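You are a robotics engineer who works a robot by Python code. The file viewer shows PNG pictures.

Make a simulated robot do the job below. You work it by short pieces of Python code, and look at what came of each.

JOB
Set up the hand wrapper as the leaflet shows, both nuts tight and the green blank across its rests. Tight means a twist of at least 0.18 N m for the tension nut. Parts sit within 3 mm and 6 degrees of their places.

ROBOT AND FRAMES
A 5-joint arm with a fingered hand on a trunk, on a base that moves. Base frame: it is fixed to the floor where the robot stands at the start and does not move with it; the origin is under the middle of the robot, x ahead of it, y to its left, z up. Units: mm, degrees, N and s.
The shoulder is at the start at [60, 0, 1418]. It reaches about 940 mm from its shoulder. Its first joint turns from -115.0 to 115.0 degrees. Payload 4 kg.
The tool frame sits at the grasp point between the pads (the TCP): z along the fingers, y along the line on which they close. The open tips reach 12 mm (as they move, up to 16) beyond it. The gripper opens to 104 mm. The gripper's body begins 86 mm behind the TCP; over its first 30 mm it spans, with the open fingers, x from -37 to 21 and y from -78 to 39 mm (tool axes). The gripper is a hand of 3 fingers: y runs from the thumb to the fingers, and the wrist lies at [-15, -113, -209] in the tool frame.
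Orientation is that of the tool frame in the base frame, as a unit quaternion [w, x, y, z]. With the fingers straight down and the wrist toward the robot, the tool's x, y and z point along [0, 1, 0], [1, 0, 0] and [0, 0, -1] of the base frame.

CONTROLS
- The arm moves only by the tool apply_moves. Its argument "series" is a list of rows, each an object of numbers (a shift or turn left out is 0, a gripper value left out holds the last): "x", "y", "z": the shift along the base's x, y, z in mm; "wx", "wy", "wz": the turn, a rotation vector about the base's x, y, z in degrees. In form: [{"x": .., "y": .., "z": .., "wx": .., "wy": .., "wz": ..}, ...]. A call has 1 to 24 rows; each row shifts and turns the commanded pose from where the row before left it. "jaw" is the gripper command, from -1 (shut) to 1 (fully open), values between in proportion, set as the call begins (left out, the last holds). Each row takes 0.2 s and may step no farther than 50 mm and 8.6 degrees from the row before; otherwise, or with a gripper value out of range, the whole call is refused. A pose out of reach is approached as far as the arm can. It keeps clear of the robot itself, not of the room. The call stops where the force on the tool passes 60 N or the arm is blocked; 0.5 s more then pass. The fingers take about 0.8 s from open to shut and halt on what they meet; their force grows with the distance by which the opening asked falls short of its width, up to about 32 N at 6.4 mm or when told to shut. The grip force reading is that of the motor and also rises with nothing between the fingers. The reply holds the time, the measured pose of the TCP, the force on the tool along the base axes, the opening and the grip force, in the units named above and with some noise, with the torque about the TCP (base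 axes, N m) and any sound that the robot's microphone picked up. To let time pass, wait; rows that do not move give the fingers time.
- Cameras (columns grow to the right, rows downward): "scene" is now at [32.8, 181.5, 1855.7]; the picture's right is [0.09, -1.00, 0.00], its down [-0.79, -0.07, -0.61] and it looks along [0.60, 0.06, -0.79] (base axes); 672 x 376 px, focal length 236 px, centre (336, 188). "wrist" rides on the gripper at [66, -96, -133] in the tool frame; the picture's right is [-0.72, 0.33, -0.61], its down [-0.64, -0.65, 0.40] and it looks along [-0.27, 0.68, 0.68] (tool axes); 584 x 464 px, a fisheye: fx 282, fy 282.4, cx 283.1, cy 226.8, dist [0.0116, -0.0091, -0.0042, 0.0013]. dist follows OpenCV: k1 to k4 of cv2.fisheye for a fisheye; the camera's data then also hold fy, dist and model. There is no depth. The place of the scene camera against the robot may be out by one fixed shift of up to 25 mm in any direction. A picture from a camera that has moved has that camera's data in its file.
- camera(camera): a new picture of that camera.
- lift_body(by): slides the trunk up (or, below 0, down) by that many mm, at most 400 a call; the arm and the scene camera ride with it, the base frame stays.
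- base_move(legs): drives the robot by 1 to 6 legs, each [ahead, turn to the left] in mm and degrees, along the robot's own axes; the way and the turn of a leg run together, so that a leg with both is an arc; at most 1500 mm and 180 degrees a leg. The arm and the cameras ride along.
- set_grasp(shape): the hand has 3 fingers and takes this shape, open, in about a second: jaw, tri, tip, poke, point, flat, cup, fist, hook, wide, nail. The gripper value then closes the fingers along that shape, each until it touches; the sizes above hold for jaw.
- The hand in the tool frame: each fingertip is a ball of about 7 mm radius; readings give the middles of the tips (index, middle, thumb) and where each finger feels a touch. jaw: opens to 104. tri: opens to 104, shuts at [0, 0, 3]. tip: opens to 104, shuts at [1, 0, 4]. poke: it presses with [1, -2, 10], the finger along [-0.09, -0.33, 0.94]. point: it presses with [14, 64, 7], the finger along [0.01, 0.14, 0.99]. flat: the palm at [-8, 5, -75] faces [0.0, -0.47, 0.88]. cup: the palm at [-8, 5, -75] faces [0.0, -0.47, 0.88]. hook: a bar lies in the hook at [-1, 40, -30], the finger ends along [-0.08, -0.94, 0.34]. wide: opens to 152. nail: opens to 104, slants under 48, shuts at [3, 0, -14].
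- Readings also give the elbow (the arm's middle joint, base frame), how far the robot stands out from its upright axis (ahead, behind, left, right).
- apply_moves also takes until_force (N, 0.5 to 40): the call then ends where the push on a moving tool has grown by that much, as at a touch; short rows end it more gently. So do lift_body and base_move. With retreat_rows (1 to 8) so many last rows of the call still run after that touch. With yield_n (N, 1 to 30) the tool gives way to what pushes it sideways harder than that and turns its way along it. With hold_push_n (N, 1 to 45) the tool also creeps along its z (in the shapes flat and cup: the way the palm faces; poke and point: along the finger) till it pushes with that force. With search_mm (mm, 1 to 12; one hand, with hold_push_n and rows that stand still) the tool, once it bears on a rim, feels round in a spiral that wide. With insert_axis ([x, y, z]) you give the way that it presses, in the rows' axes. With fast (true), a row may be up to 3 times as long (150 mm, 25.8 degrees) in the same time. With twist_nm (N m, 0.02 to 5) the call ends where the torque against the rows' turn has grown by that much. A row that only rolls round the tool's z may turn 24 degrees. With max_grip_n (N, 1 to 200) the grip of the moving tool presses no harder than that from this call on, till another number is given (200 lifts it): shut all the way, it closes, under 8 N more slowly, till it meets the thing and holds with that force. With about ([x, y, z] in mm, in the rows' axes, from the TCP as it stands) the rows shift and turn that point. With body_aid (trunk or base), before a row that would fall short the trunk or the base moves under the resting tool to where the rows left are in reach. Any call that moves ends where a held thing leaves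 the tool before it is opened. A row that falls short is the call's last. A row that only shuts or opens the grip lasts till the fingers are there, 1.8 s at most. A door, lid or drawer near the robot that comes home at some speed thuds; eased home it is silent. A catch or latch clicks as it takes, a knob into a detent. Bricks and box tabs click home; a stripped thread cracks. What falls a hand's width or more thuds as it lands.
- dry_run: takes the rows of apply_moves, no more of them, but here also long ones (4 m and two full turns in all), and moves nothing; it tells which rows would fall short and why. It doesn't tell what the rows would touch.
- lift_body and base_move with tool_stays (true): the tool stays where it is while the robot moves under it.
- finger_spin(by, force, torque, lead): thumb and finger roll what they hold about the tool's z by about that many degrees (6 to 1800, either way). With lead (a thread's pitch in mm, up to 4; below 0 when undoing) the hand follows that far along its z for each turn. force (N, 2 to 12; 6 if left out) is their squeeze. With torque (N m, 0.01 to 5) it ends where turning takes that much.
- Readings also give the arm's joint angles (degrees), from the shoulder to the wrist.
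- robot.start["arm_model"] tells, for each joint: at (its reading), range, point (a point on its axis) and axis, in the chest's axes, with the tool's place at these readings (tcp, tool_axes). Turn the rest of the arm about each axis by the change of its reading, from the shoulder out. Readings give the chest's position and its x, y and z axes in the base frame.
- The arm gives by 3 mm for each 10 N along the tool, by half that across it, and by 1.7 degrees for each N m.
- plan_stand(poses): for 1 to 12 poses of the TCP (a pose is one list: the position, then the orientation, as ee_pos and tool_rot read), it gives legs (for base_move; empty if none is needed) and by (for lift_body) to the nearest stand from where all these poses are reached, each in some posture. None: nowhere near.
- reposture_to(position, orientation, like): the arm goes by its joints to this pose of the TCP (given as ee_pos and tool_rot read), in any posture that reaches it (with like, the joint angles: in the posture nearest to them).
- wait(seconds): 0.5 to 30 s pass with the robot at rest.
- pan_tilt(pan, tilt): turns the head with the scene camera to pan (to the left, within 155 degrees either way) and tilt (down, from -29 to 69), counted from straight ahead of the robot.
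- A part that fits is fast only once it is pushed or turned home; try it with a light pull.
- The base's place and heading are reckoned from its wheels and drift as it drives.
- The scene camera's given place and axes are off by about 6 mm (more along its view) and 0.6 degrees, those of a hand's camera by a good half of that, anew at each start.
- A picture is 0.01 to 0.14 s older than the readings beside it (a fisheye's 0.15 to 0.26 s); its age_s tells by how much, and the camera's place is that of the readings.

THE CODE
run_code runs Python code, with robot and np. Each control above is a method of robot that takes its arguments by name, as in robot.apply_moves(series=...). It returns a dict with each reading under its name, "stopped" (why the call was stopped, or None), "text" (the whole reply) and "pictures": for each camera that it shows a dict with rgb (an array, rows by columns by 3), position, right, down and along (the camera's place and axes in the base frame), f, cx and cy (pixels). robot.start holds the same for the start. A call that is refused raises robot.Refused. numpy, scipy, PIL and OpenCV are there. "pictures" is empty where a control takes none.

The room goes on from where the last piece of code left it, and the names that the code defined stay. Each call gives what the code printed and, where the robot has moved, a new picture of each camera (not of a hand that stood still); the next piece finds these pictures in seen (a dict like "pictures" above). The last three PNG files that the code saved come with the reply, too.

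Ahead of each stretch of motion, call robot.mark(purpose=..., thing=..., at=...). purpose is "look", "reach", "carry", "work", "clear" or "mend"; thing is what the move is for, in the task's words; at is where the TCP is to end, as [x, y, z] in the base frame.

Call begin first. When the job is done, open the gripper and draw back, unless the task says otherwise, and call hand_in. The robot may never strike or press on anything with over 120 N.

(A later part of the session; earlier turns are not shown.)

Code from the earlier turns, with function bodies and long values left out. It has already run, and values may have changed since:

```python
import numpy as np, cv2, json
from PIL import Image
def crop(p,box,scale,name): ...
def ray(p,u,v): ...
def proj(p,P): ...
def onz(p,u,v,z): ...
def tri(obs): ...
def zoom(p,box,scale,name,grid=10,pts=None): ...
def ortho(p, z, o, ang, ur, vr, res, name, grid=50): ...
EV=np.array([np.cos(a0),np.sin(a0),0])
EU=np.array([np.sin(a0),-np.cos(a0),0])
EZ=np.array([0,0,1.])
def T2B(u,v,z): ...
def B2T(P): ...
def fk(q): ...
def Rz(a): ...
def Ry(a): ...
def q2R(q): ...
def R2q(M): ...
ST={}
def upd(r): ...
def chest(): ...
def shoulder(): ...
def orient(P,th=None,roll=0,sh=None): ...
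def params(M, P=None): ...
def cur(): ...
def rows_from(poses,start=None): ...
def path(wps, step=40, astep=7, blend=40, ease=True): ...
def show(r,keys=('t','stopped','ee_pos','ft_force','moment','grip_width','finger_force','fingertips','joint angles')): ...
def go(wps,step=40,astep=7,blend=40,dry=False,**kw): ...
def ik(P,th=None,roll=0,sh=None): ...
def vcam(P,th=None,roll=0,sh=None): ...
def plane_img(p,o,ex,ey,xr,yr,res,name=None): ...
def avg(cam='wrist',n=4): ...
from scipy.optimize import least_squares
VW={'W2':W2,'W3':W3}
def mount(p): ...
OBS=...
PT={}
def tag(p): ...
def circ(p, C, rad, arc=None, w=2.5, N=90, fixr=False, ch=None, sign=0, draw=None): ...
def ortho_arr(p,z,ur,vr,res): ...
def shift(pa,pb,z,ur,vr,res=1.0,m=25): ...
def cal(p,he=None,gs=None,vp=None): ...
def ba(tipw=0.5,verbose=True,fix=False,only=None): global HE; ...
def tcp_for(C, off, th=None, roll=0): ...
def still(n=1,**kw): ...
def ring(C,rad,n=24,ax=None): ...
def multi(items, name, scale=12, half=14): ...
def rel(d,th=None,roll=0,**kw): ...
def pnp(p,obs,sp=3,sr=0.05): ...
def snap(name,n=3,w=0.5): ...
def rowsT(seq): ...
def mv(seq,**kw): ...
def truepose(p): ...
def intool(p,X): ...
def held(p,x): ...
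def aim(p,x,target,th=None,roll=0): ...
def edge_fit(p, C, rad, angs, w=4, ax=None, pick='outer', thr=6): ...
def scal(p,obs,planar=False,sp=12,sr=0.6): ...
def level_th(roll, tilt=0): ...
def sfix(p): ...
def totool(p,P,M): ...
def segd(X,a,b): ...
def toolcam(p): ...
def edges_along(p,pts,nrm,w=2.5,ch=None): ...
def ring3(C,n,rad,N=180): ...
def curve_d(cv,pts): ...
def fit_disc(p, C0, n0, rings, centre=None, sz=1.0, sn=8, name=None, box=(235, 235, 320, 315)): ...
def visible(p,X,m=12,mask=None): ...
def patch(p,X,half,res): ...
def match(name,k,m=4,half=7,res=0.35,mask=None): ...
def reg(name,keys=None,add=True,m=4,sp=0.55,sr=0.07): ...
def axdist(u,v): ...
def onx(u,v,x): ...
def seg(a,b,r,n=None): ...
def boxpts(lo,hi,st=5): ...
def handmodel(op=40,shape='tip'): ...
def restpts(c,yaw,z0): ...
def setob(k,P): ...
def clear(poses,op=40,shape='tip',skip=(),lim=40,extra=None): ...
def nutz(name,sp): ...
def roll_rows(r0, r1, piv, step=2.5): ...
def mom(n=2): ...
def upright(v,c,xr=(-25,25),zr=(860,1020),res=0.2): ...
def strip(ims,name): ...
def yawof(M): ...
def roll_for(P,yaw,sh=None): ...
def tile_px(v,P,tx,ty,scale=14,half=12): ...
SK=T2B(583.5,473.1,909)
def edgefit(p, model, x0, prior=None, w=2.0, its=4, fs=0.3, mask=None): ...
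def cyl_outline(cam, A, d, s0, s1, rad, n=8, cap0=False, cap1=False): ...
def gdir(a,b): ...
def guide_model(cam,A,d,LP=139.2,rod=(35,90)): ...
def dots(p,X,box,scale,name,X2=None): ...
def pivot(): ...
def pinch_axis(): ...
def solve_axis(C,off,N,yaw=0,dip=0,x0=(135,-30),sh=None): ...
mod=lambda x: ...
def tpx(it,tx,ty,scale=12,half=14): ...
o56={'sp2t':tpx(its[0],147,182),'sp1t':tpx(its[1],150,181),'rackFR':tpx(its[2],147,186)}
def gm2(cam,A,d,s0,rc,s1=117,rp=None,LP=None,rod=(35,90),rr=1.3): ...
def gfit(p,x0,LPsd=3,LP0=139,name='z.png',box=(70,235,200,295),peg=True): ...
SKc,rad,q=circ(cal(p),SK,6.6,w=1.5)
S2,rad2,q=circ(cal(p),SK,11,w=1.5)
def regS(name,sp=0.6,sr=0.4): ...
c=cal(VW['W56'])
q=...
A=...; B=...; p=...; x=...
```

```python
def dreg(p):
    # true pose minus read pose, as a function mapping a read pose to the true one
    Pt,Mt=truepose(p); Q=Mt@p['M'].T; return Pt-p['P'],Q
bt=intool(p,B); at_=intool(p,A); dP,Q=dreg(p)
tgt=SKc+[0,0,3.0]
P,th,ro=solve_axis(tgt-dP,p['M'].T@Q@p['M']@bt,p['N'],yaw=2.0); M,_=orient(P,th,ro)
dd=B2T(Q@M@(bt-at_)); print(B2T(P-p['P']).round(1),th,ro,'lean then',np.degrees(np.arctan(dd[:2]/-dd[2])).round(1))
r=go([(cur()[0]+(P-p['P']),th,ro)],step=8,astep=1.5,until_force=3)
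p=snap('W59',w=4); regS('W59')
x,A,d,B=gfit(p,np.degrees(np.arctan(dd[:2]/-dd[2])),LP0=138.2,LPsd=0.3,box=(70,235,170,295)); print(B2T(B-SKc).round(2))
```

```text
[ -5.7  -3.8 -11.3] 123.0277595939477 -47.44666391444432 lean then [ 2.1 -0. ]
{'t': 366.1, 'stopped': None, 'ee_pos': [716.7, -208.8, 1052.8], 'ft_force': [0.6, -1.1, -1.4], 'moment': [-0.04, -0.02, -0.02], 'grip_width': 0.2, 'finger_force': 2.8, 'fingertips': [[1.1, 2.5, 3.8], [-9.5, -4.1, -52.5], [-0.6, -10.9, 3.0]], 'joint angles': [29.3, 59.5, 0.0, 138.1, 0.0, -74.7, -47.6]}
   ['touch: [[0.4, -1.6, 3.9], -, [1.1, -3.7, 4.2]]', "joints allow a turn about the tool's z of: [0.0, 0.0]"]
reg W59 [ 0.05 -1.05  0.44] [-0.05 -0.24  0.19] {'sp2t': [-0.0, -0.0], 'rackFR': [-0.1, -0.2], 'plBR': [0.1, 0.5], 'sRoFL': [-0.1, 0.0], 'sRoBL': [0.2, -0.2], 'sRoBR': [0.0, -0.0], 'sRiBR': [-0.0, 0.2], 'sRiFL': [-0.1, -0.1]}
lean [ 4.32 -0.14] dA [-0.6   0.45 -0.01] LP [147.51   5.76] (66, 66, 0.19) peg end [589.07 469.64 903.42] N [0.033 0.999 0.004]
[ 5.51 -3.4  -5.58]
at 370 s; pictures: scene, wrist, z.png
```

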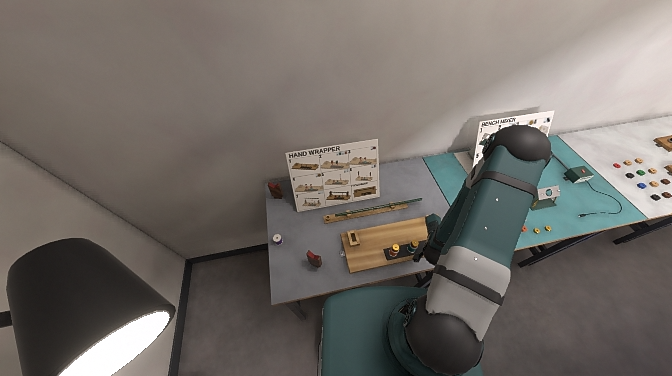

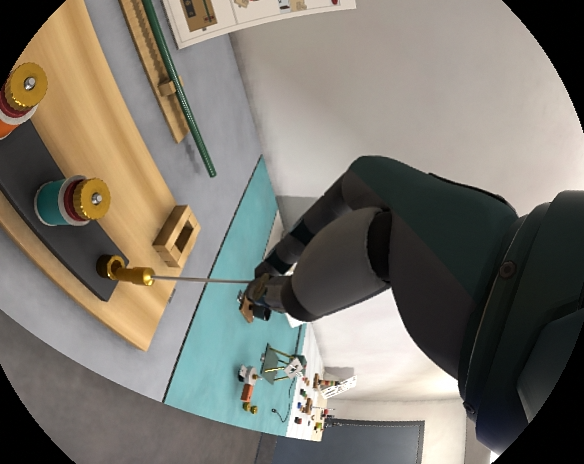

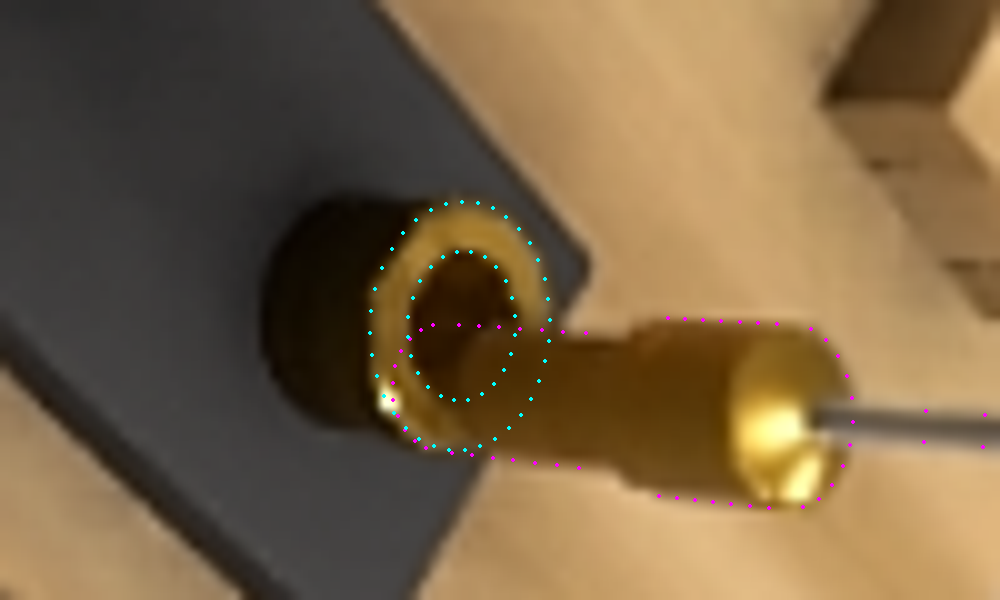

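```python
def gfit(p,x0,name='z.png',box=(70,235,170,295),LP=138.2,pegside=(120,131)):
    c=cal(p); cam=c['position']; A0=held(p,p['piv'])+T2B(-0.6,0.45,0); Nw=truepose(p)[1]@p['N']
    def m(x):
        A=A0+x[2:5]; d=gdir(x[0],x[1])
        parts=[cyl_outline(cam,A,d,99.8,115,7.4,8,cap0=True),cyl_outline(cam,A,d,35,90,1.2,8)]
        if pegside: parts.append(cyl_outline(cam,A,d,*pegside,5.75,5))
        return np.vstack([a for a,b in parts]),np.vstack([b for a,b in parts])
    x=np.r_[x0,0,0,0]
    for w in (3,2): x,q=edgefit(c,m,x,prior=lambda x:np.r_[x[2:5]/0.1,np.degrees(gdir(x[0],x[1])@Nw)/2],w=w)
    A=A0+x[2:5]; d=gdir(*x[:2]); B=A+LP*d; print('lean',x[:2].round(2),'dA',B2T(x[2:5]).round(2),q,'peg end',B2T(B).round(2),'off',B2T(B-SKc).round(2),'pivot',B2T(A).round(1),'N',B2T(Nw).round(3))
    dots(c,np.vstack([m(x)[0],cyl_outline(cam,A,d,131,LP,5.75,3,cap1=True)[0]]),box,10,name,ring(SKc,6.6,24)+ring(SKc,11,36))
    return x,A,d,B
gfit(VW['W58'],[6.3,0],name='g1.png',box=(70,235,170,295))
x,A,d,B=gfit(p,[4.3,-0.3])
Image.fromarray(np.clip((np.asarray(p['rgb'],float)/140)**0.7*255,0,255).astype(np.uint8)).crop((90,245,160,295)).resize((1120,800),Image.BICUBIC).save('g2.png')
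```

```text
lean [6.31 0.  ] dA [-0.    0.01 -0.02] (53, 53, 0.24) peg end [599.58 476.96 924.17] off [16.02  3.92 15.17] pivot [ 584.4  477.  1061.5] N [-0.006  1.     0.004]
lean [ 4.45 -0.12] dA [-0.02  0.02 -0.  ] (52, 53, 0.15) peg end [588.65 469.72 912.72] off [ 5.09 -3.32  3.72] pivot [ 577.9  470.  1050.5] N [0.033 0.999 0.004]
at 370 s; pictures: g1.png, z.png, g2.png
```

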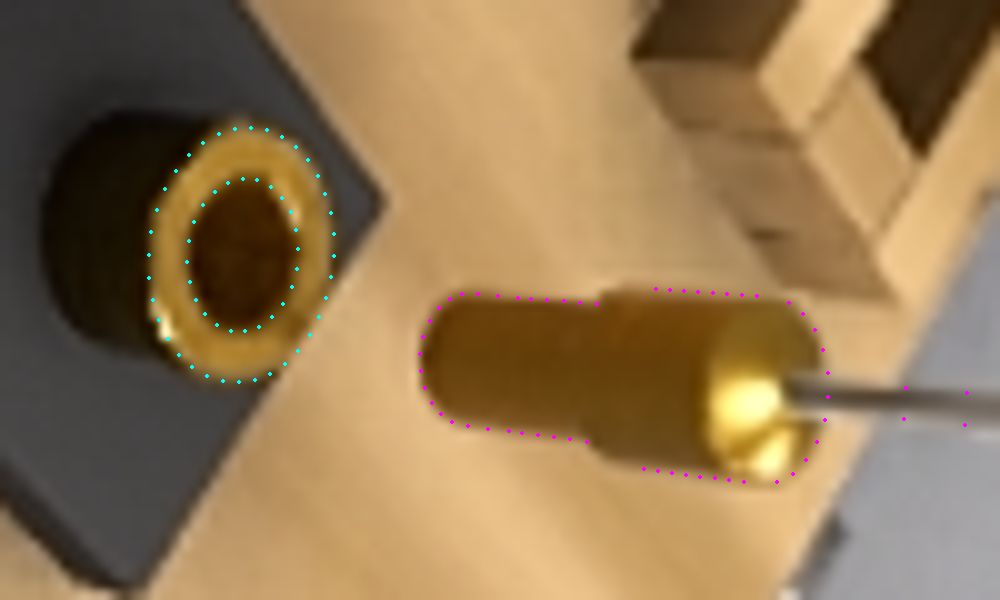

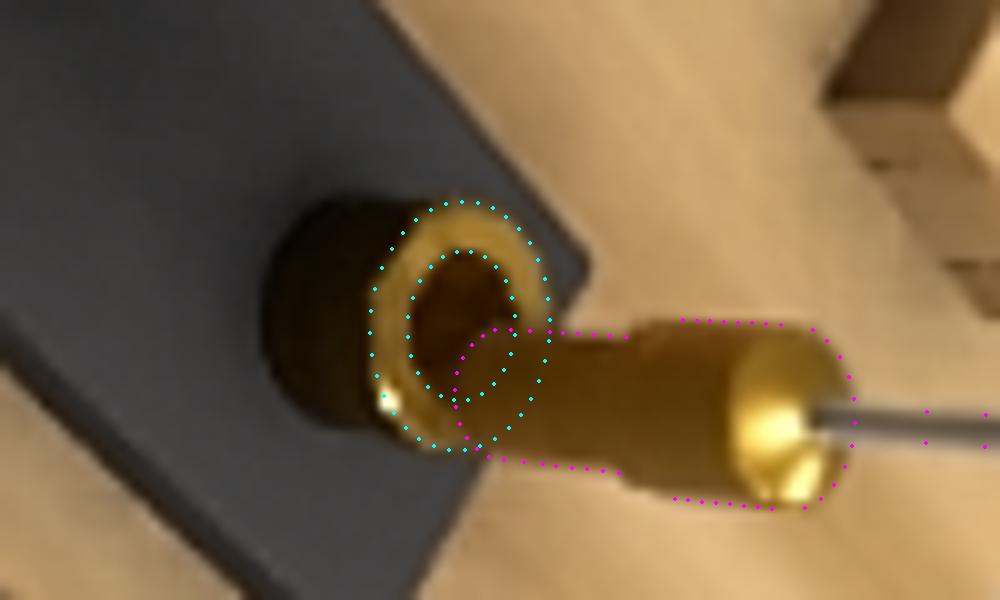

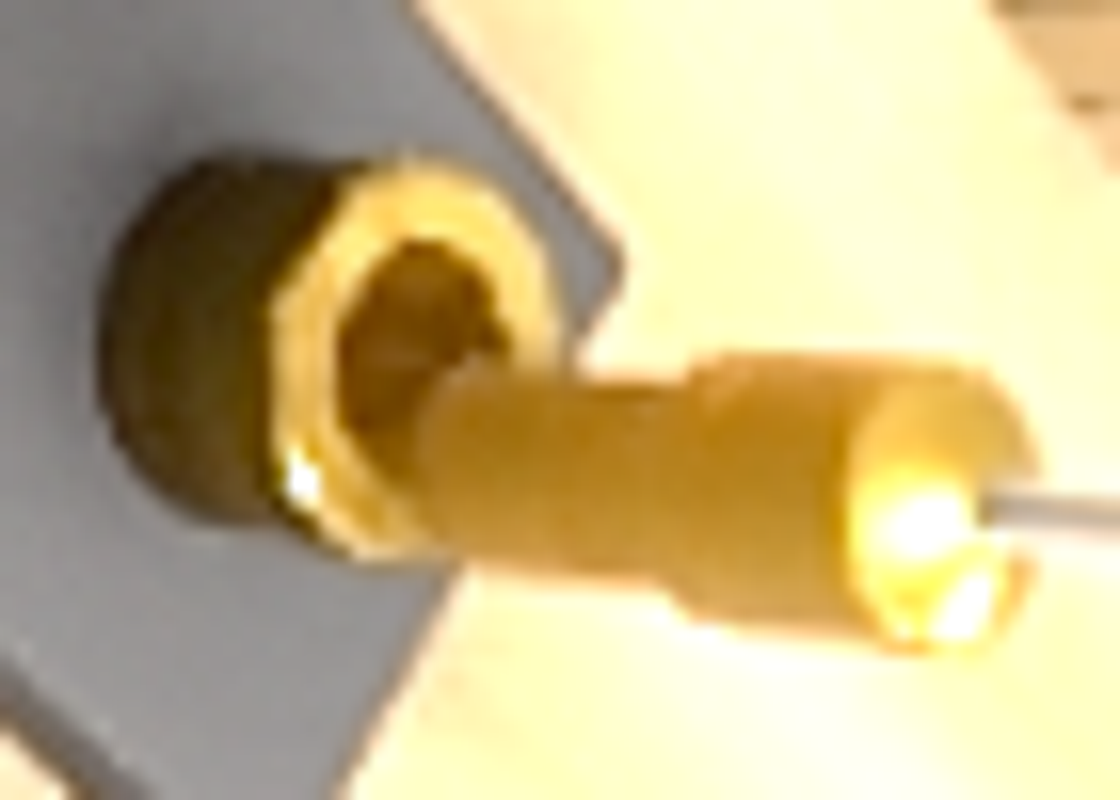

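```python
th0,ro0,_=params(cur()[1]); print(th0,ro0)
dlt=SKc+[0,0,2.2]-B
r=go([(cur()[0]+dlt,th0,ro0)],step=3,until_force=3)
p=snap('W60',w=4); regS('W60')
x,A,d,B=gfit(p,x[:2])
```

```text
122.84966115739695 -47.5955785173414
{'t': 371.1, 'stopped': None, 'ee_pos': [716.0, -202.7, 1050.7], 'ft_force': [0.1, -0.9, 0.4], 'moment': [0.03, -0.01, 0.01], 'grip_width': 0.2, 'finger_force': 3.3, 'fingertips': [[1.1, 2.5, 3.8], [-9.5, -4.1, -52.5], [-0.6, -10.9, 3.0]], 'joint angles': [28.5, 59.8, 0.0, 138.2, 0.0, -75.1, -47.5]}
   ['touch: [[1.7, -2.8, 4.1], -, [1.2, -3.3, 3.9]]', "joints allow a turn about the tool's z of: [0.0, 0.0]"]
reg W60 [ 0.33 -1.15  0.47] [-0.03 -0.36  0.26] {'sp2t': [-0.1, 0.1], 'rackFR': [-0.1, -0.1], 'sRoFL': [-0.0, 0.2], 'sRoBL': [0.2, -0.2], 'sRoBR': [-0.0, 0.0], 'sRiBR': [0.0, -0.0], 'sRiFL': [0.0, 0.0]}
lean [ 5.81 -0.53] dA [ 0.   -0.   -0.02] (52, 53, 0.31) peg end [586.82 471.8  911.47] off [ 3.26 -1.24  2.47] pivot [ 572.8  473.1 1049. ] N [0.021 1.    0.007]
at 375 s; pictures: scene, wrist, z.png
```

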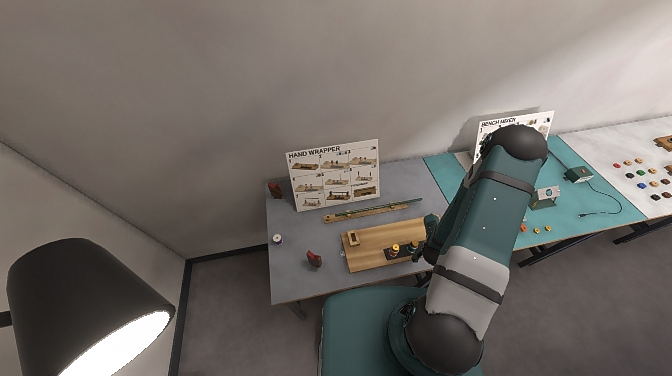

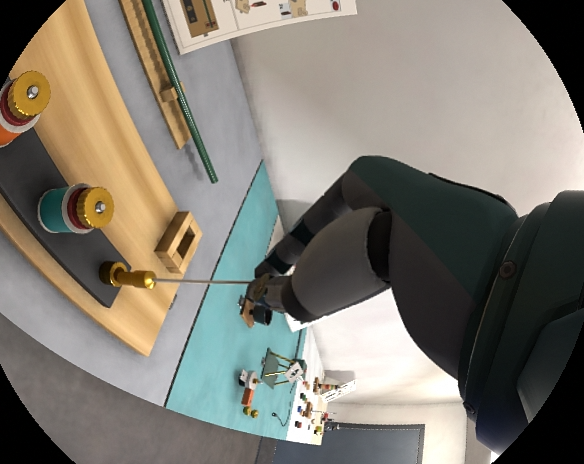

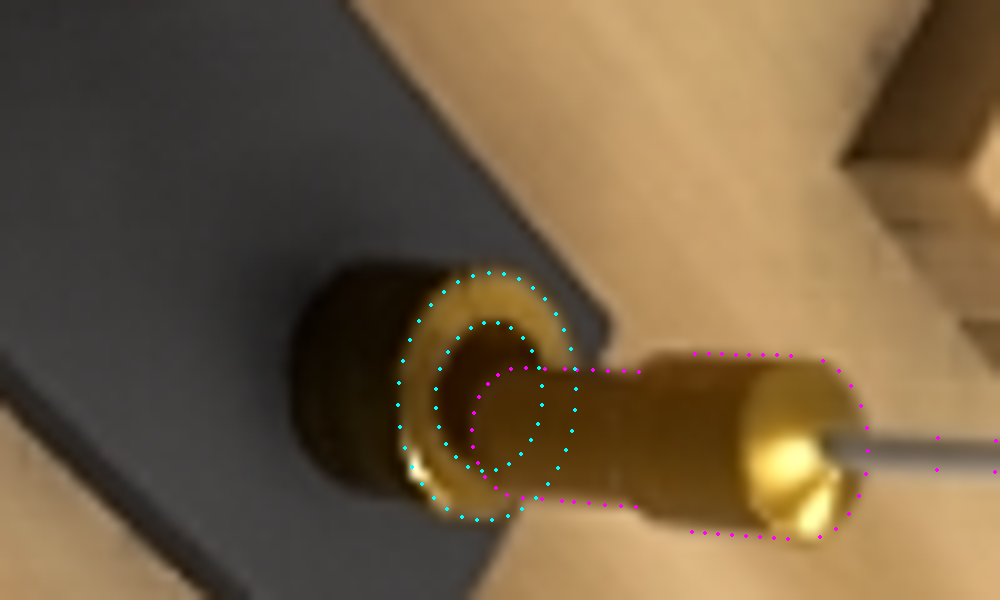

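```python
for i in range(6):
    p=snap('W61',w=0.5+0.13*i+(6 if i==4 else 0)); p['vp']=VW['W60']['vp'].copy(); regS('W61'); x,A,d,B=gfit(p,x[:2])
```

```text
reg W61 [ 0.33 -1.15  0.5 ] [-0.04 -0.36  0.26] {'sp2t': [-0.1, 0.1], 'rackFR': [-0.2, -0.2], 'sRoFL': [-0.0, 0.2], 'sRoBL': [0.2, -0.2], 'sRoBR': [-0.0, 0.0], 'sRiBR': [0.0, -0.0], 'sRiFL': [0.0, 0.0]}
lean [ 5.82 -0.53] dA [ 0.01 -0.01 -0.02] (53, 53, 0.3) peg end [586.83 471.79 911.49] off [ 3.27 -1.24  2.49] pivot [ 572.8  473.1 1049. ] N [0.021 1.    0.007]
reg W61 [ 0.38 -1.18  0.47] [-0.04 -0.37  0.27] {'sp2t': [-0.1, 0.1], 'rackFR': [-0.2, -0.2], 'sRoFL': [-0.0, 0.2], 'sRoBL': [0.2, -0.1], 'sRoBR': [-0.0, 0.0], 'sRiBR': [0.1, -0.1], 'sRiFL': [0.0, 0.0]}
lean [ 5.79 -0.53] dA [ 0.02 -0.03 -0.01] (52, 53, 0.3) peg end [586.81 471.72 911.47] off [ 3.25 -1.32  2.47] pivot [ 572.9  473.  1049. ] N [0.021 1.    0.007]
reg W61 [ 0.4  -1.2   0.47] [-0.04 -0.36  0.27] {'sp2t': [-0.1, 0.1], 'rackFR': [-0.1, -0.2], 'sRoFL': [-0.0, 0.1], 'sRoBL': [0.2, -0.1], 'sRoBR': [-0.0, 0.0], 'sRiBR': [0.1, -0.1], 'sRiFL': [-0.0, 0.1]}
lean [ 5.8  -0.52] dA [ 0.02 -0.02 -0.02] (52, 53, 0.3) peg end [586.84 471.72 911.47] off [ 3.28 -1.32  2.47] pivot [ 572.9  473.  1049. ] N [0.021 1.    0.007]
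reg W61 [ 0.34 -1.19  0.49] [-0.04 -0.37  0.26] {'sp2t': [-0.1, 0.1], 'rackFR': [-0.2, -0.2], 'sRoFL': [-0.0, 0.1], 'sRoBL': [0.2, -0.1], 'sRoBR': [0.0, 0.1], 'sRiBR': [0.1, -0.1], 'sRiFL': [0.0, 0.0]}
lean [ 5.81 -0.53] dA [ 0.01 -0.02 -0.01] (52, 53, 0.3) peg end [586.84 471.74 911.5 ] off [ 3.28 -1.3   2.5 ] pivot [ 572.9  473.  1049. ] N [0.021 1.    0.007]
reg W61 [ 0.37 -1.19  0.46] [-0.03 -0.36  0.26] {'sp2t': [-0.1, 0.2], 'rackFR': [-0.2, -0.2], 'sRoFL': [-0.1, 0.1], 'sRoBL': [0.2, -0.1], 'sRoBR': [-0.0, 0.0], 'sRiBR': [0.1, -0.1], 'sRiFL': [0.0, 0.0]}
lean [ 5.81 -0.52] dA [ 0.02 -0.02 -0.02] (52, 53, 0.31) peg end [586.86 471.78 911.45] off [ 3.3  -1.26  2.45] pivot [ 572.9  473.  1048.9] N [0.021 1.    0.007]
reg W61 [ 0.31 -1.15  0.47] [-0.03 -0.37  0.25] {'sp2t': [-0.1, 0.1], 'rackFR': [-0.2, -0.2], 'sRoFL': [-0.0, 0.1], 'sRoBL': [0.2, -0.2], 'sRoBR': [0.0, 0.1], 'sRiBR': [0.0, -0.0], 'sRiFL': [0.0, 0.0]}
lean [ 5.78 -0.54] dA [ 0.   -0.   -0.02] (52, 53, 0.3) peg end [586.76 471.75 911.48] off [ 3.2  -1.29  2.48] pivot [ 572.8  473.  1049. ] N [0.021 1.    0.007]
at 386 s; pictures: scene, wrist, z.png
```

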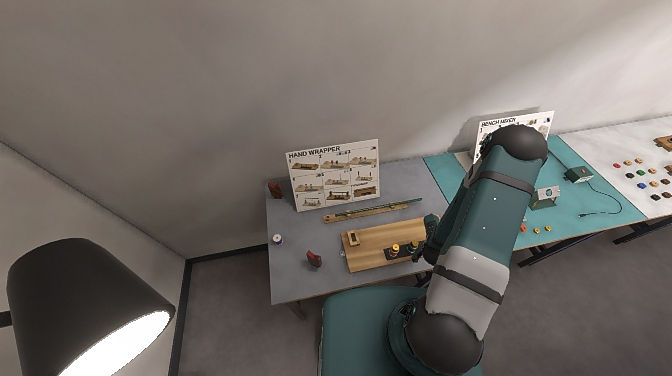

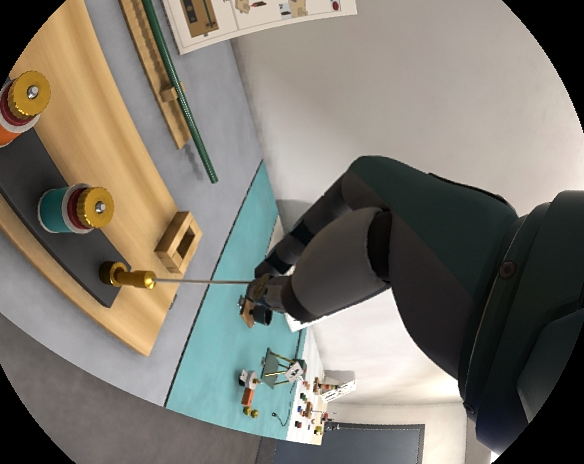

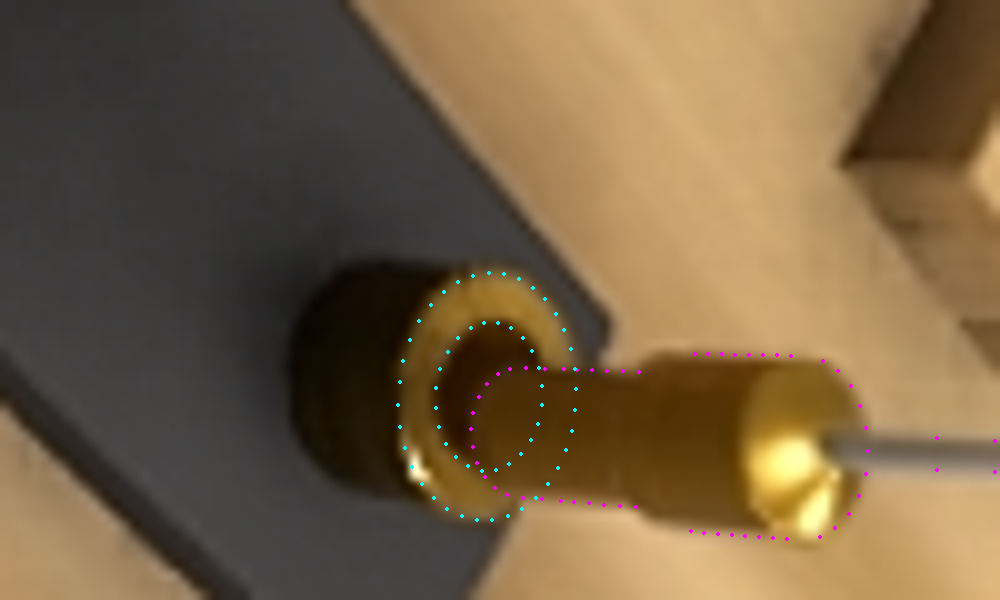

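```python
def mf(s=4):
    r=upd(robot.wait(seconds=s)); t=[l for l in r['text'].split('\n') if l.startswith('touch')]
    return B2T(r['mean force']).round(2),t
print(mf(),mf())
th0,ro0,_=params(cur()[1]); P0=cur()[0]
r=go([(P0+[0,0,2.2],th0,ro0),(P0+T2B(-4.0,0.6,2.2),th0,ro0)],step=2.2,blend=1)
print(mf(),mf())
p=snap('W62'); regS('W62')
x,A,d,B=gfit(p,[4.5,0])
```

```text
(array([-0.03,  0.03,  0.03]), ['touch: [[0.9, -1.1, 3.9], -, [1.4, -3.9, 3.9]]']) (array([-0.07,  0.02,  0.12]), ['touch: [[1.5, -1.1, 4.6], -, [1.1, -4.1, 3.6]]'])
{'t': 395.2, 'stopped': None, 'ee_pos': [715.7, -197.9, 1052.7], 'ft_force': [-0.1, -0.5, -0.1], 'moment': [0.02, -0.03, -0.02], 'grip_width': 0.2, 'finger_force': 3.0, 'fingertips': [[1.1, 2.5, 3.8], [-9.5, -4.1, -52.5], [-0.6, -10.9, 3.0]], 'joint angles': [27.9, 59.5, 0.0, 138.6, 0.0, -75.2, -47.4]}
   ['touch: [[1.0, -2.7, 3.9], -, [1.5, -3.8, 3.5]]', "joints allow a turn about the tool's z of: [0.0, 0.0]"]
(array([-0.2 , -0.13, -0.41]), ['touch: [[0.7, -2.5, 4.7], -, [1.1, -3.4, 4.3]]']) (array([ 0.14, -0.  , -0.41]), ['touch: [[1.3, -2.2, 3.5], -, [0.6, -3.4, 4.2]]'])
reg W62 [ 0.73 -1.78  0.14] [ 0.01 -0.37  0.2 ] {'sp2t': [-0.1, 0.2], 'rackFR': [0.1, -0.1], 'sRoFL': [-0.1, 0.0], 'sRoBL': [0.0, 0.1], 'sRoBR': [0.2, 0.2], 'sRiBR': [-0.0, -0.1], 'sRiFL': [-0.1, -0.2]}
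lean [ 4.34 -0.21] dA [-0.    0.   -0.02] (52, 53, 0.23) peg end [578.79 474.14 912.92] off [-4.77  1.1   3.92] pivot [ 568.3  474.6 1050.7] N [0.011 1.    0.006]
at 404 s; pictures: scene, wrist, z.png
```

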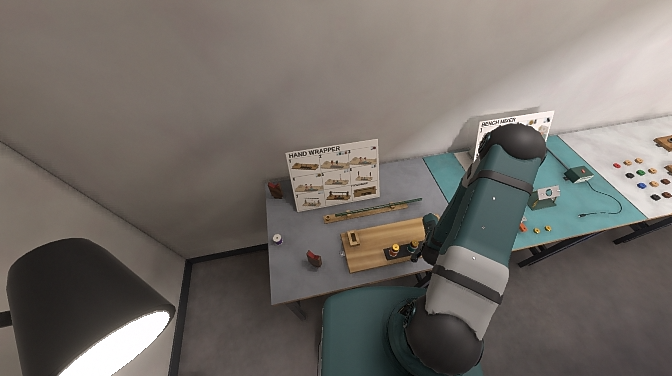

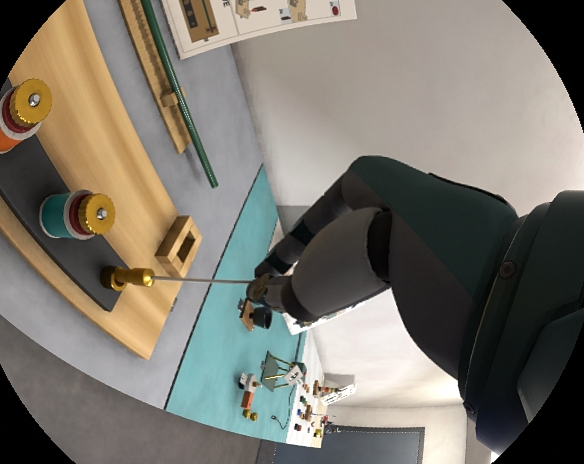

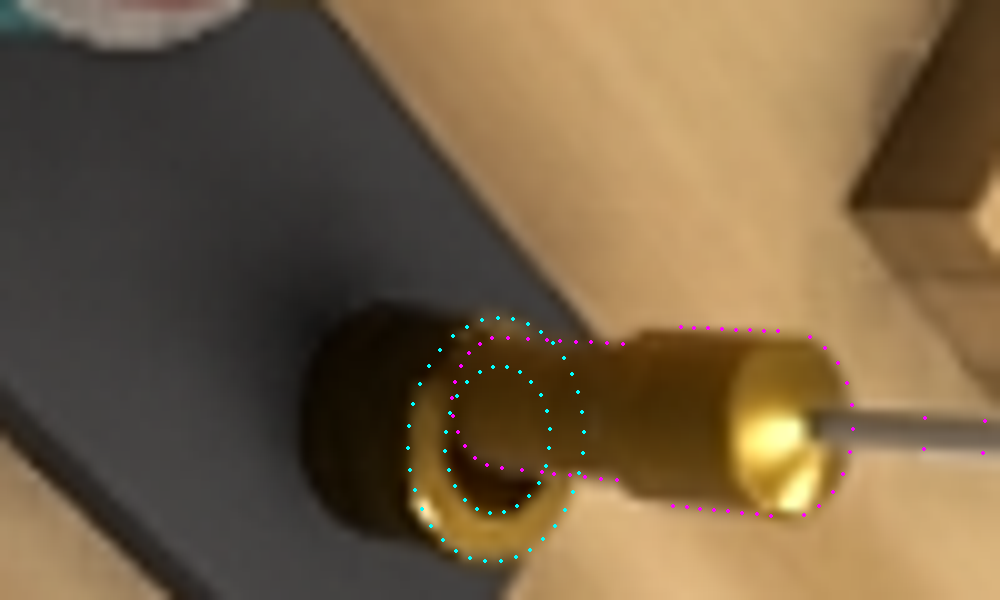

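```python
ZB=2.4
def pegoff(p,B):
    cam=cal(p)['position']; Bt=cam+(B-cam)*(B[2]-ZB-cam[2])/(B[2]-cam[2]); return Bt-SKc
o=pegoff(p,B); print(B2T(o).round(2))
th0,ro0,_=params(cur()[1]); P0=cur()[0]
r=go([(P0-o*[1,1,0]+[0,0,0.3],th0,ro0)],step=1.5)
p=snap('W63',w=4); regS('W63')
x,A,d,B=gfit(p,[4.4,0]); print(B2T(pegoff(p,B)).round(2),mf(2))
```

```text
[-2.93  2.19  1.52]
{'t': 404.8, 'stopped': None, 'ee_pos': [716.0, -202.3, 1053.0], 'ft_force': [0.5, -0.2, -0.6], 'moment': [0.03, 0.03, -0.01], 'grip_width': 0.2, 'finger_force': 3.2, 'fingertips': [[1.1, 2.5, 3.8], [-9.5, -4.1, -52.5], [-0.6, -10.9, 3.0]], 'joint angles': [28.5, 59.4, 0.0, 138.4, 0.0, -74.9, -47.4]}
   ['touch: [[1.5, -1.9, 4.2], -, [1.1, -4.3, 3.4]]', "joints allow a turn about the tool's z of: [0.0, 0.0]"]
reg W63 [ 0.09 -1.09  0.14] [ 0.06 -0.26  0.15] {'sp2t': [-0.0, 0.1], 'rackFR': [0.1, -0.2], 'sRoFL': [-0.1, 0.0], 'sRoBL': [-0.0, -0.1], 'sRoBR': [-0.0, 0.1], 'sRiBR': [-0.0, 0.0], 'sRiFL': [-0.1, 0.1]}
lean [ 4.35 -0.18] dA [ 0.01 -0.01 -0.03] (52, 53, 0.3) peg end [582.75 472.19 913.35] off [-0.81 -0.85  4.35] pivot [ 572.3  472.6 1051.2] N [0.021 1.    0.006]
[1.04 0.22 1.95] (array([-0.09, -0.04, -0.34]), ['touch: [[0.0, -1.9, 3.7], -, [1.4, -3.7, 3.7]]'])
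at 411 s; pictures: scene, wrist, z.png
```

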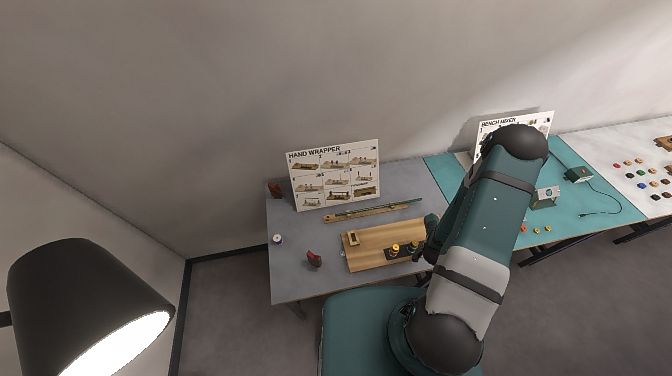

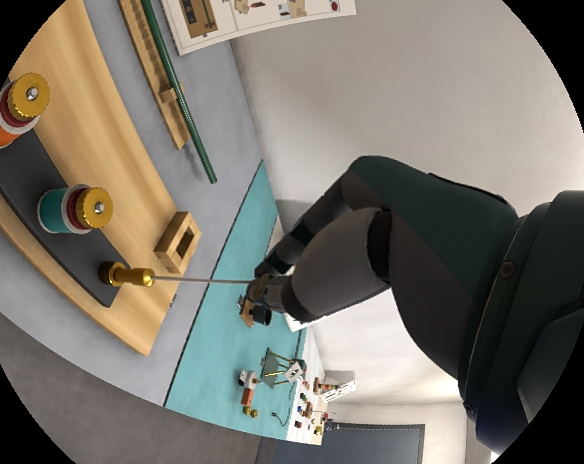

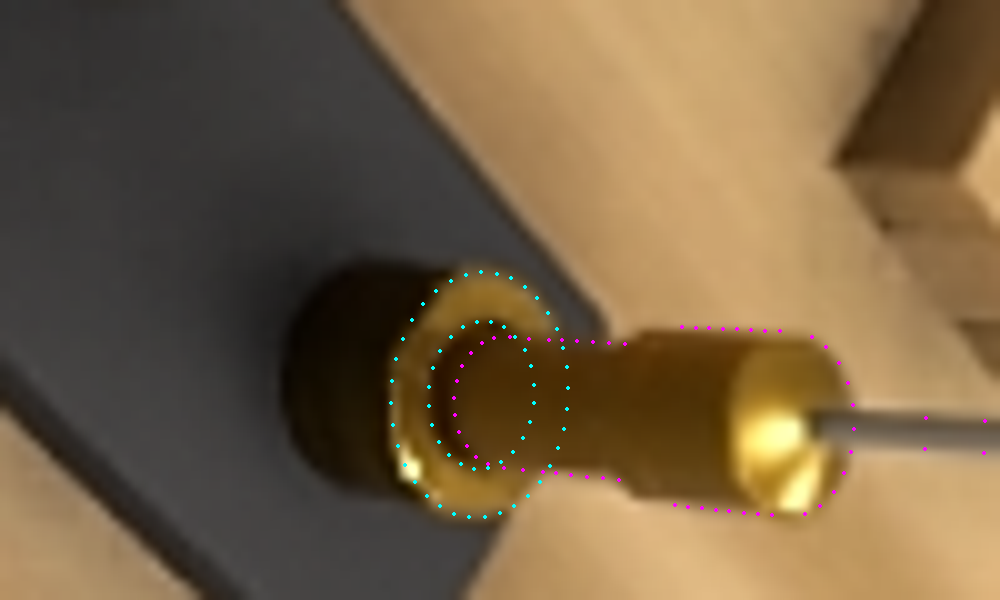

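```python
r=mv([(-0.6,-0.1,-1.2),(0,0,-1.5),(0,0,-2),(0,0,-2)],until_force=2)
p=snap('W64',w=1); regS('W64')
x,A,d,B=gfit(p,[4.4,0],pegside=(119,125)); print(B2T(pegoff(p,B)).round(2),mf(2))
```

```text
{'t': 412.0, 'stopped': None, 'ee_pos': [713.9, -201.7, 1046.3], 'ft_force': [-0.2, 0.3, -0.6], 'moment': [0.02, 0.03, 0.0], 'grip_width': 0.2, 'finger_force': 3.1, 'fingertips': [[1.1, 2.5, 3.8], [-9.5, -4.1, -52.5], [-0.6, -10.9, 3.0]], 'joint angles': [28.4, 60.8, 0.0, 137.8, 0.0, -75.7, -47.4]}
   ['touch: [[1.0, -2.1, 4.4], -, [1.6, -4.0, 4.1]]', "joints allow a turn about the tool's z of: [0.0, 0.0]"]
reg W64 [ 0.59 -0.92  0.32] [ 0.02 -0.3   0.21] {'sp2t': [0.0, 0.2], 'rackFR': [-0.1, -0.2], 'sRoFL': [-0.1, -0.0], 'sRoBL': [0.1, -0.1], 'sRoBR': [0.1, 0.2], 'sRiBR': [-0.0, 0.1], 'sRiFL': [-0.1, -0.0]}
lean [ 4.51 -0.08] dA [-0.04  0.05 -0.03] (52, 53, 0.23) peg end [582.04 471.67 906.83] off [-1.52 -1.37 -2.17] pivot [ 571.2  471.9 1044.6] N [0.02  1.    0.007]
[ 0.33 -0.29 -4.57] (array([-0.17,  0.03, -0.22]), ['touch: [[1.0, -1.7, 4.1], -, [0.5, -3.9, 3.3]]'])
at 415 s; pictures: scene, wrist, z.png
```

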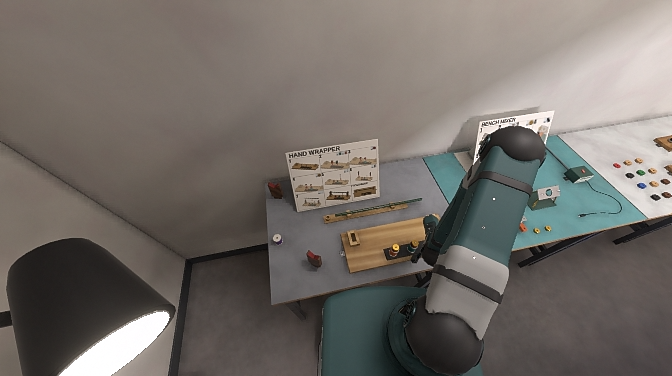

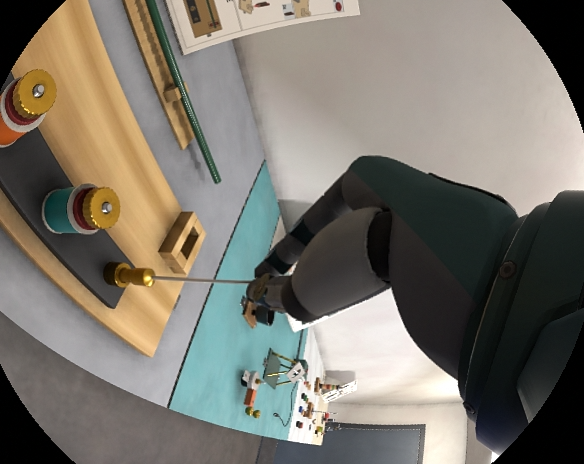

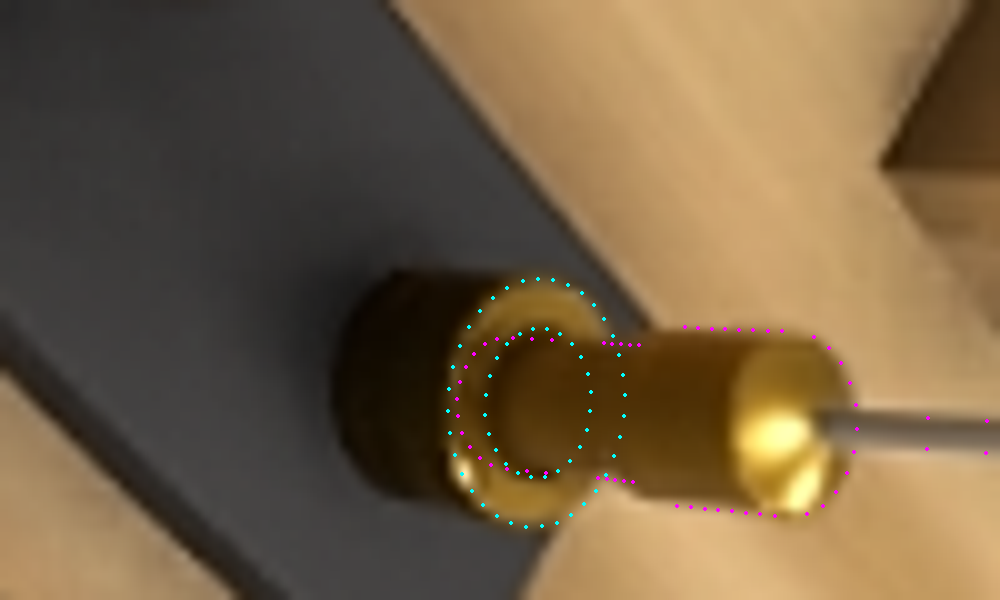

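```python
dP,Q=dreg(p)
P1,th1,ro1=solve_axis(T2B(577,472.6,1040)-dP,p['piv'],p['N'],yaw=0.8)
P2,th2,ro2=solve_axis(T2B(583,473.0,1034.5)-dP,p['piv'],p['N'],yaw=0.3)
print(B2T(P1-cur()[0]).round(1),B2T(P2-cur()[0]).round(1),th2,ro2)
r=go([(P1,th1,ro1),(P2,th2,ro2),(P2+[0,0,-7],th2,ro2)],step=2.5,astep=1,blend=3,until_force=2)
p=snap('W65',w=1); regS('W65')
x,A,d,B=gfit(p,[0.5,0],pegside=None); print(B2T(pegoff(p,B)).round(2),mf(2))
```

```text
[ 5.1  1.6 -4.2] [11.   2.  -9.8] 120.76905781686413 -50.53729144971267
{'t': 417.5, 'stopped': "stopped in row 10: the force on the tool changed by as much as was asked; the commanded pose now lies on the row's line, as far along as the tool got", 'ee_pos': [723.3, -210.2, 1032.3], 'ft_force': [-0.6, 0.4, -0.4], 'moment': [0.03, 0.01, -0.02], 'grip_width': 0.2, 'finger_force': 3.0, 'fingertips': [[1.1, 2.5, 3.8], [-9.5, -4.1, -52.5], [-0.8, -8.9, 3.0]], 'joint angles': [29.0, 64.7, 0.0, 134.7, 0.0, -78.5, -50.5]}
   ['touch: [[1.4, -2.0, 4.7], -, [1.0, -3.4, 3.7]]', "joints allow a turn about the tool's z of: [0.0, 0.0]", "stopped in row 10: the force on the tool changed by as much as was asked; the commanded pose now lies on the row's line, as far along as the tool got"]
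reg W65 [-0.19 -0.79  0.33] [-0.01 -0.28  0.13] {'sp2t': [-0.0, -0.0], 'rackFR': [-0.2, -0.2], 'sRoFL': [-0.0, 0.1], 'sRoBL': [0.1, -0.1], 'sRoBR': [0.1, 0.1], 'sRiBR': [-0.0, 0.2], 'sRiFL': [0.0, -0.0]}
lean [ 0.37 -0.82] dA [ 0.58 -0.41  0.  ] (43, 43, 0.28) peg end [583.77 473.38 892.66] off [  0.21   0.34 -16.34] pivot [ 582.9  475.4 1030.8] N [-0.001  1.    -0.015]
[  2.04   1.48 -18.74] (array([-0.13,  0.09, -0.27]), ['touch: [[1.1, -1.8, 3.8], -, [1.2, -4.2, 4.7]]'])
at 420 s; pictures: scene, wrist, z.png
```

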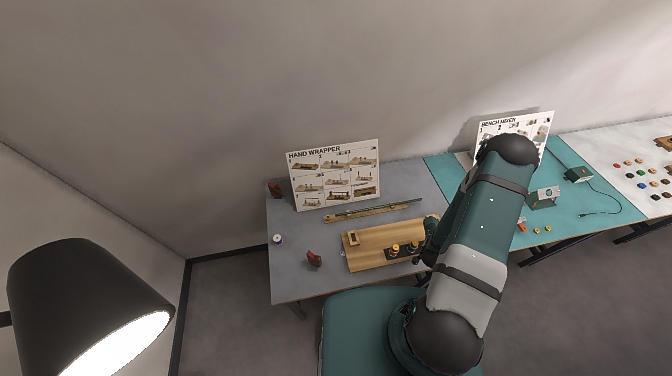

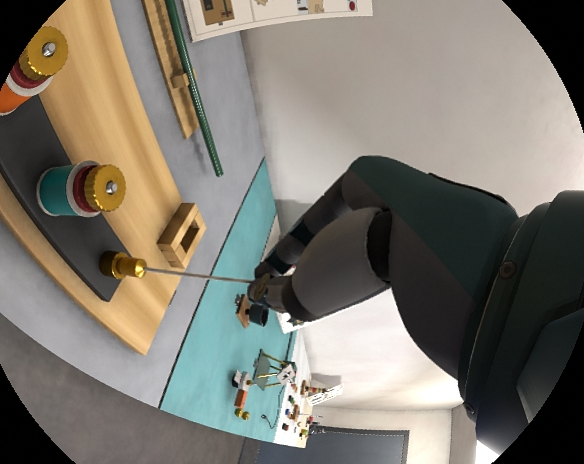

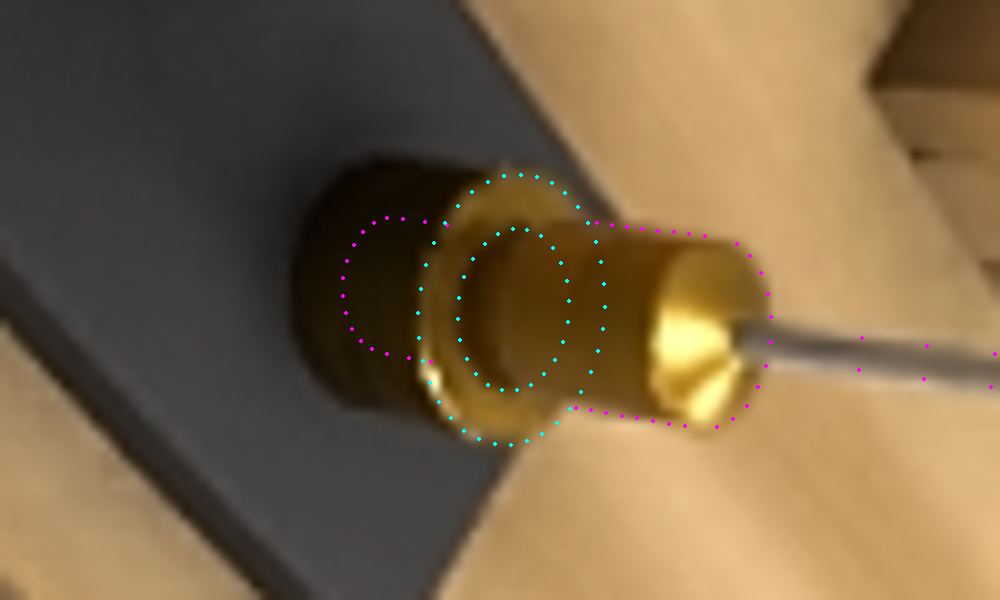

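```python
robot.mark(purpose='work',thing='guide rod',at=(cur()[0]+[0,0,-3]).round(1).tolist())
r=still(2,jaw=-1,max_grip_n=16)
r=mv([(0,-0.3,-1)]*3+[(0,0,-1)]*5,until_force=9)
p=snap('W66',w=0.6); regS('W66')
def collar(p,x0=(0,0,0),box=(85,245,165,290)):
    c=cal(p); cam=c['position']
    def m(x):
        A=SKc+T2B(x[0],x[1],121.2+x[2]); return cyl_outline(cam,A,-EZ,99.8,112,7.4,8,cap0=True)
    x,q=edgefit(c,m,x0,prior=lambda x:x[:2]/0.1); dots(c,m(x)[0],box,12,'z.png',ring(SKc,11,36)); return x.round(2),q
print(collar(VW['W65']),collar(p),mf(1))
```

```text
{'t': 421.3, 'stopped': None, 'ee_pos': [723.6, -210.2, 1032.4], 'ft_force': [-0.3, 0.6, 0.0], 'moment': [0.0, -0.02, 0.02], 'grip_width': 0.2, 'finger_force': 16.6, 'fingertips': [[1.6, 1.9, 3.8], [-8.7, -2.9, -56.7], [0.0, -7.9, 2.9]], 'joint angles': [29.0, 64.7, 0.0, 134.7, 0.0, -78.5, -50.5]}
   ['mean force: [-0.08, 0.15, -0.83]', 'touch: [[2.4, -2.1, 3.4], -, [0.9, -2.8, 3.3]]', "joints allow a turn about the tool's z of: [0.0, 0.0]"]
{'t': 423.2, 'stopped': "stopped in row 7: the force on the tool changed by as much as was asked; the commanded pose now lies on the row's line, as far along as the tool got", 'ee_pos': [721.3, -210.8, 1032.1], 'ft_force': [-1.1, 0.2, 3.4], 'moment': [0.01, -0.02, -0.01], 'grip_width': 0.2, 'finger_force': 16.0, 'fingertips': [[1.6, 1.9, 3.8], [-10.2, -1.3, -58.9], [0.4, -8.0, 1.9]], 'joint angles': [29.2, 65.0, 0.0, 134.7, 0.0, -78.8, -50.6]}
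   ['touch: [[0.9, -1.8, 4.4], -, [0.0, -3.3, 3.1]]', "joints allow a turn about the tool's z of: [0.0, 0.0]", "stopped in row 7: the force on the tool changed by as much as was asked; the commanded pose now lies on the row's line, as far along as the tool got"]
reg W66 [-0.15 -0.15  0.33] [ 0.04 -0.21  0.21] {'sp2t': [0.1, -0.0], 'rackFR': [-0.2, -0.2], 'sRoFL': [-0.1, 0.2], 'sRoBL': [0.0, 0.1], 'sRoBR': [0.0, -0.0], 'sRiBR': [0.0, 0.1], 'sRiFL': [-0.0, -0.1]}
(array([-0.02,  0.85, -1.91]), (27, 27, 0.32)) (array([-0.01,  0.03,  0.55]), (27, 27, 0.18)) (array([ 0.01, -0.11,  2.87]), ['touch: [[1.2, -1.4, 3.6], -, [-0.5, -3.0, 3.5]]'])
at 425 s; pictures: scene, wrist, z.png
```

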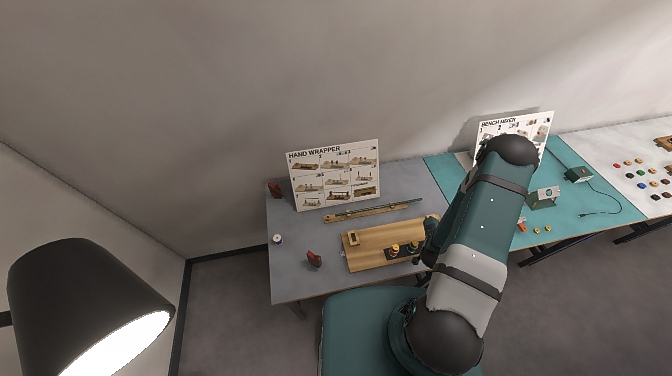

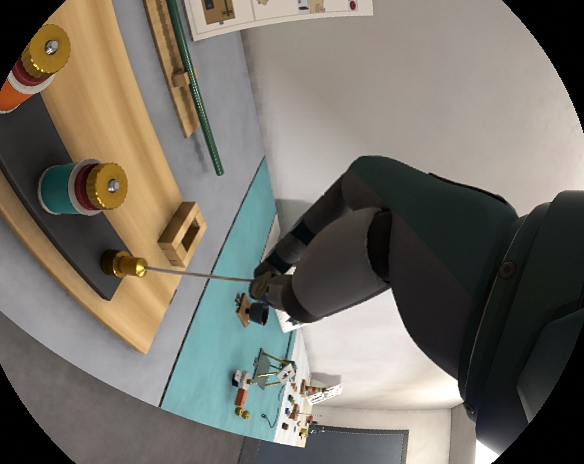

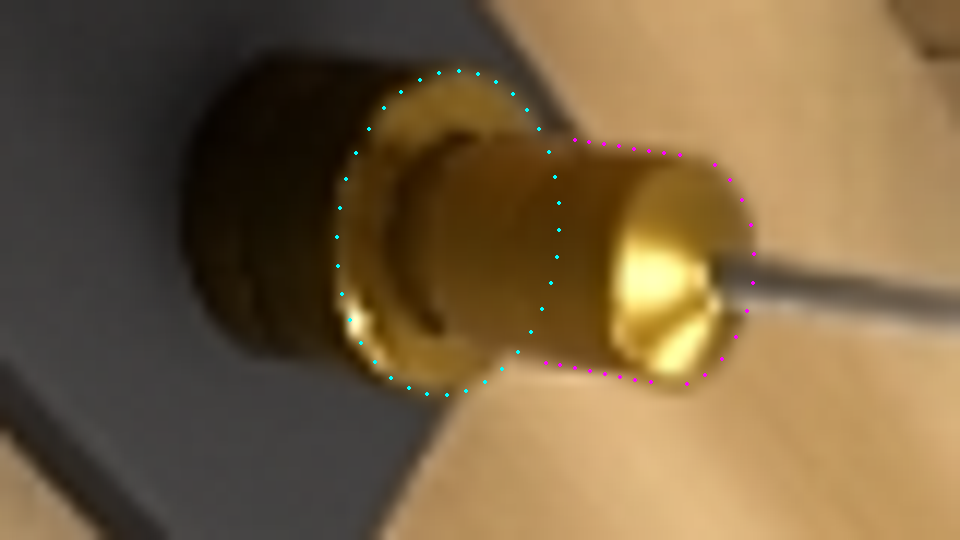

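```python
LO=T2B(47.2,774,866.9); LY=np.sin(np.radians(30))*EV+np.cos(np.radians(30))*EZ
best=[]
for v in VW:
    c=cal(VW[v]); X=LO+235*EU+45*LY
    uv=proj(c,X); s=np.linalg.norm(proj(c,X+EU)-uv)*np.linalg.norm(proj(c,X+LY)-uv)
    if 20<uv[0]<560 and 20<uv[1]<440: best.append((round(float(np.sqrt(s)),2),v,uv.round().tolist()))
print(sorted(best)[::-1][:14])
ims=[plane_img(cal(VW[v]),LO,EU,LY,(140,420),(0,95),0.2) for v in ['W29','W28','W7','W15']]
o=Image.new('RGB',(ims[0].width,sum(i.height for i in ims[:3])))
for j,i in enumerate([ims[0],ims[1],ims[3]]): o.paste(i,(0,j*i.height))
o.save('g1.png')
```

```text
[(0.92, 'W29', [407.0, 389.0]), (0.87, 'W28', [373.0, 392.0]), (0.77, 'W54', [319.0, 291.0]), (0.77, 'W53', [318.0, 291.0]), (0.77, 'W52', [315.0, 290.0]), (0.75, 'W51', [307.0, 294.0]), (0.74, 'W17', [458.0, 198.0]), (0.72, 'W3', [231.0, 266.0]), (0.72, 'W27', [333.0, 377.0]), (0.72, 'W16', [431.0, 217.0]), (0.71, 'W55', [302.0, 302.0]), (0.71, 'W49', [163.0, 24.0]), (0.71, 'W48', [164.0, 24.0]), (0.71, 'W19', [148.0, 26.0])]
at 425 s; pictures: g1.png
```

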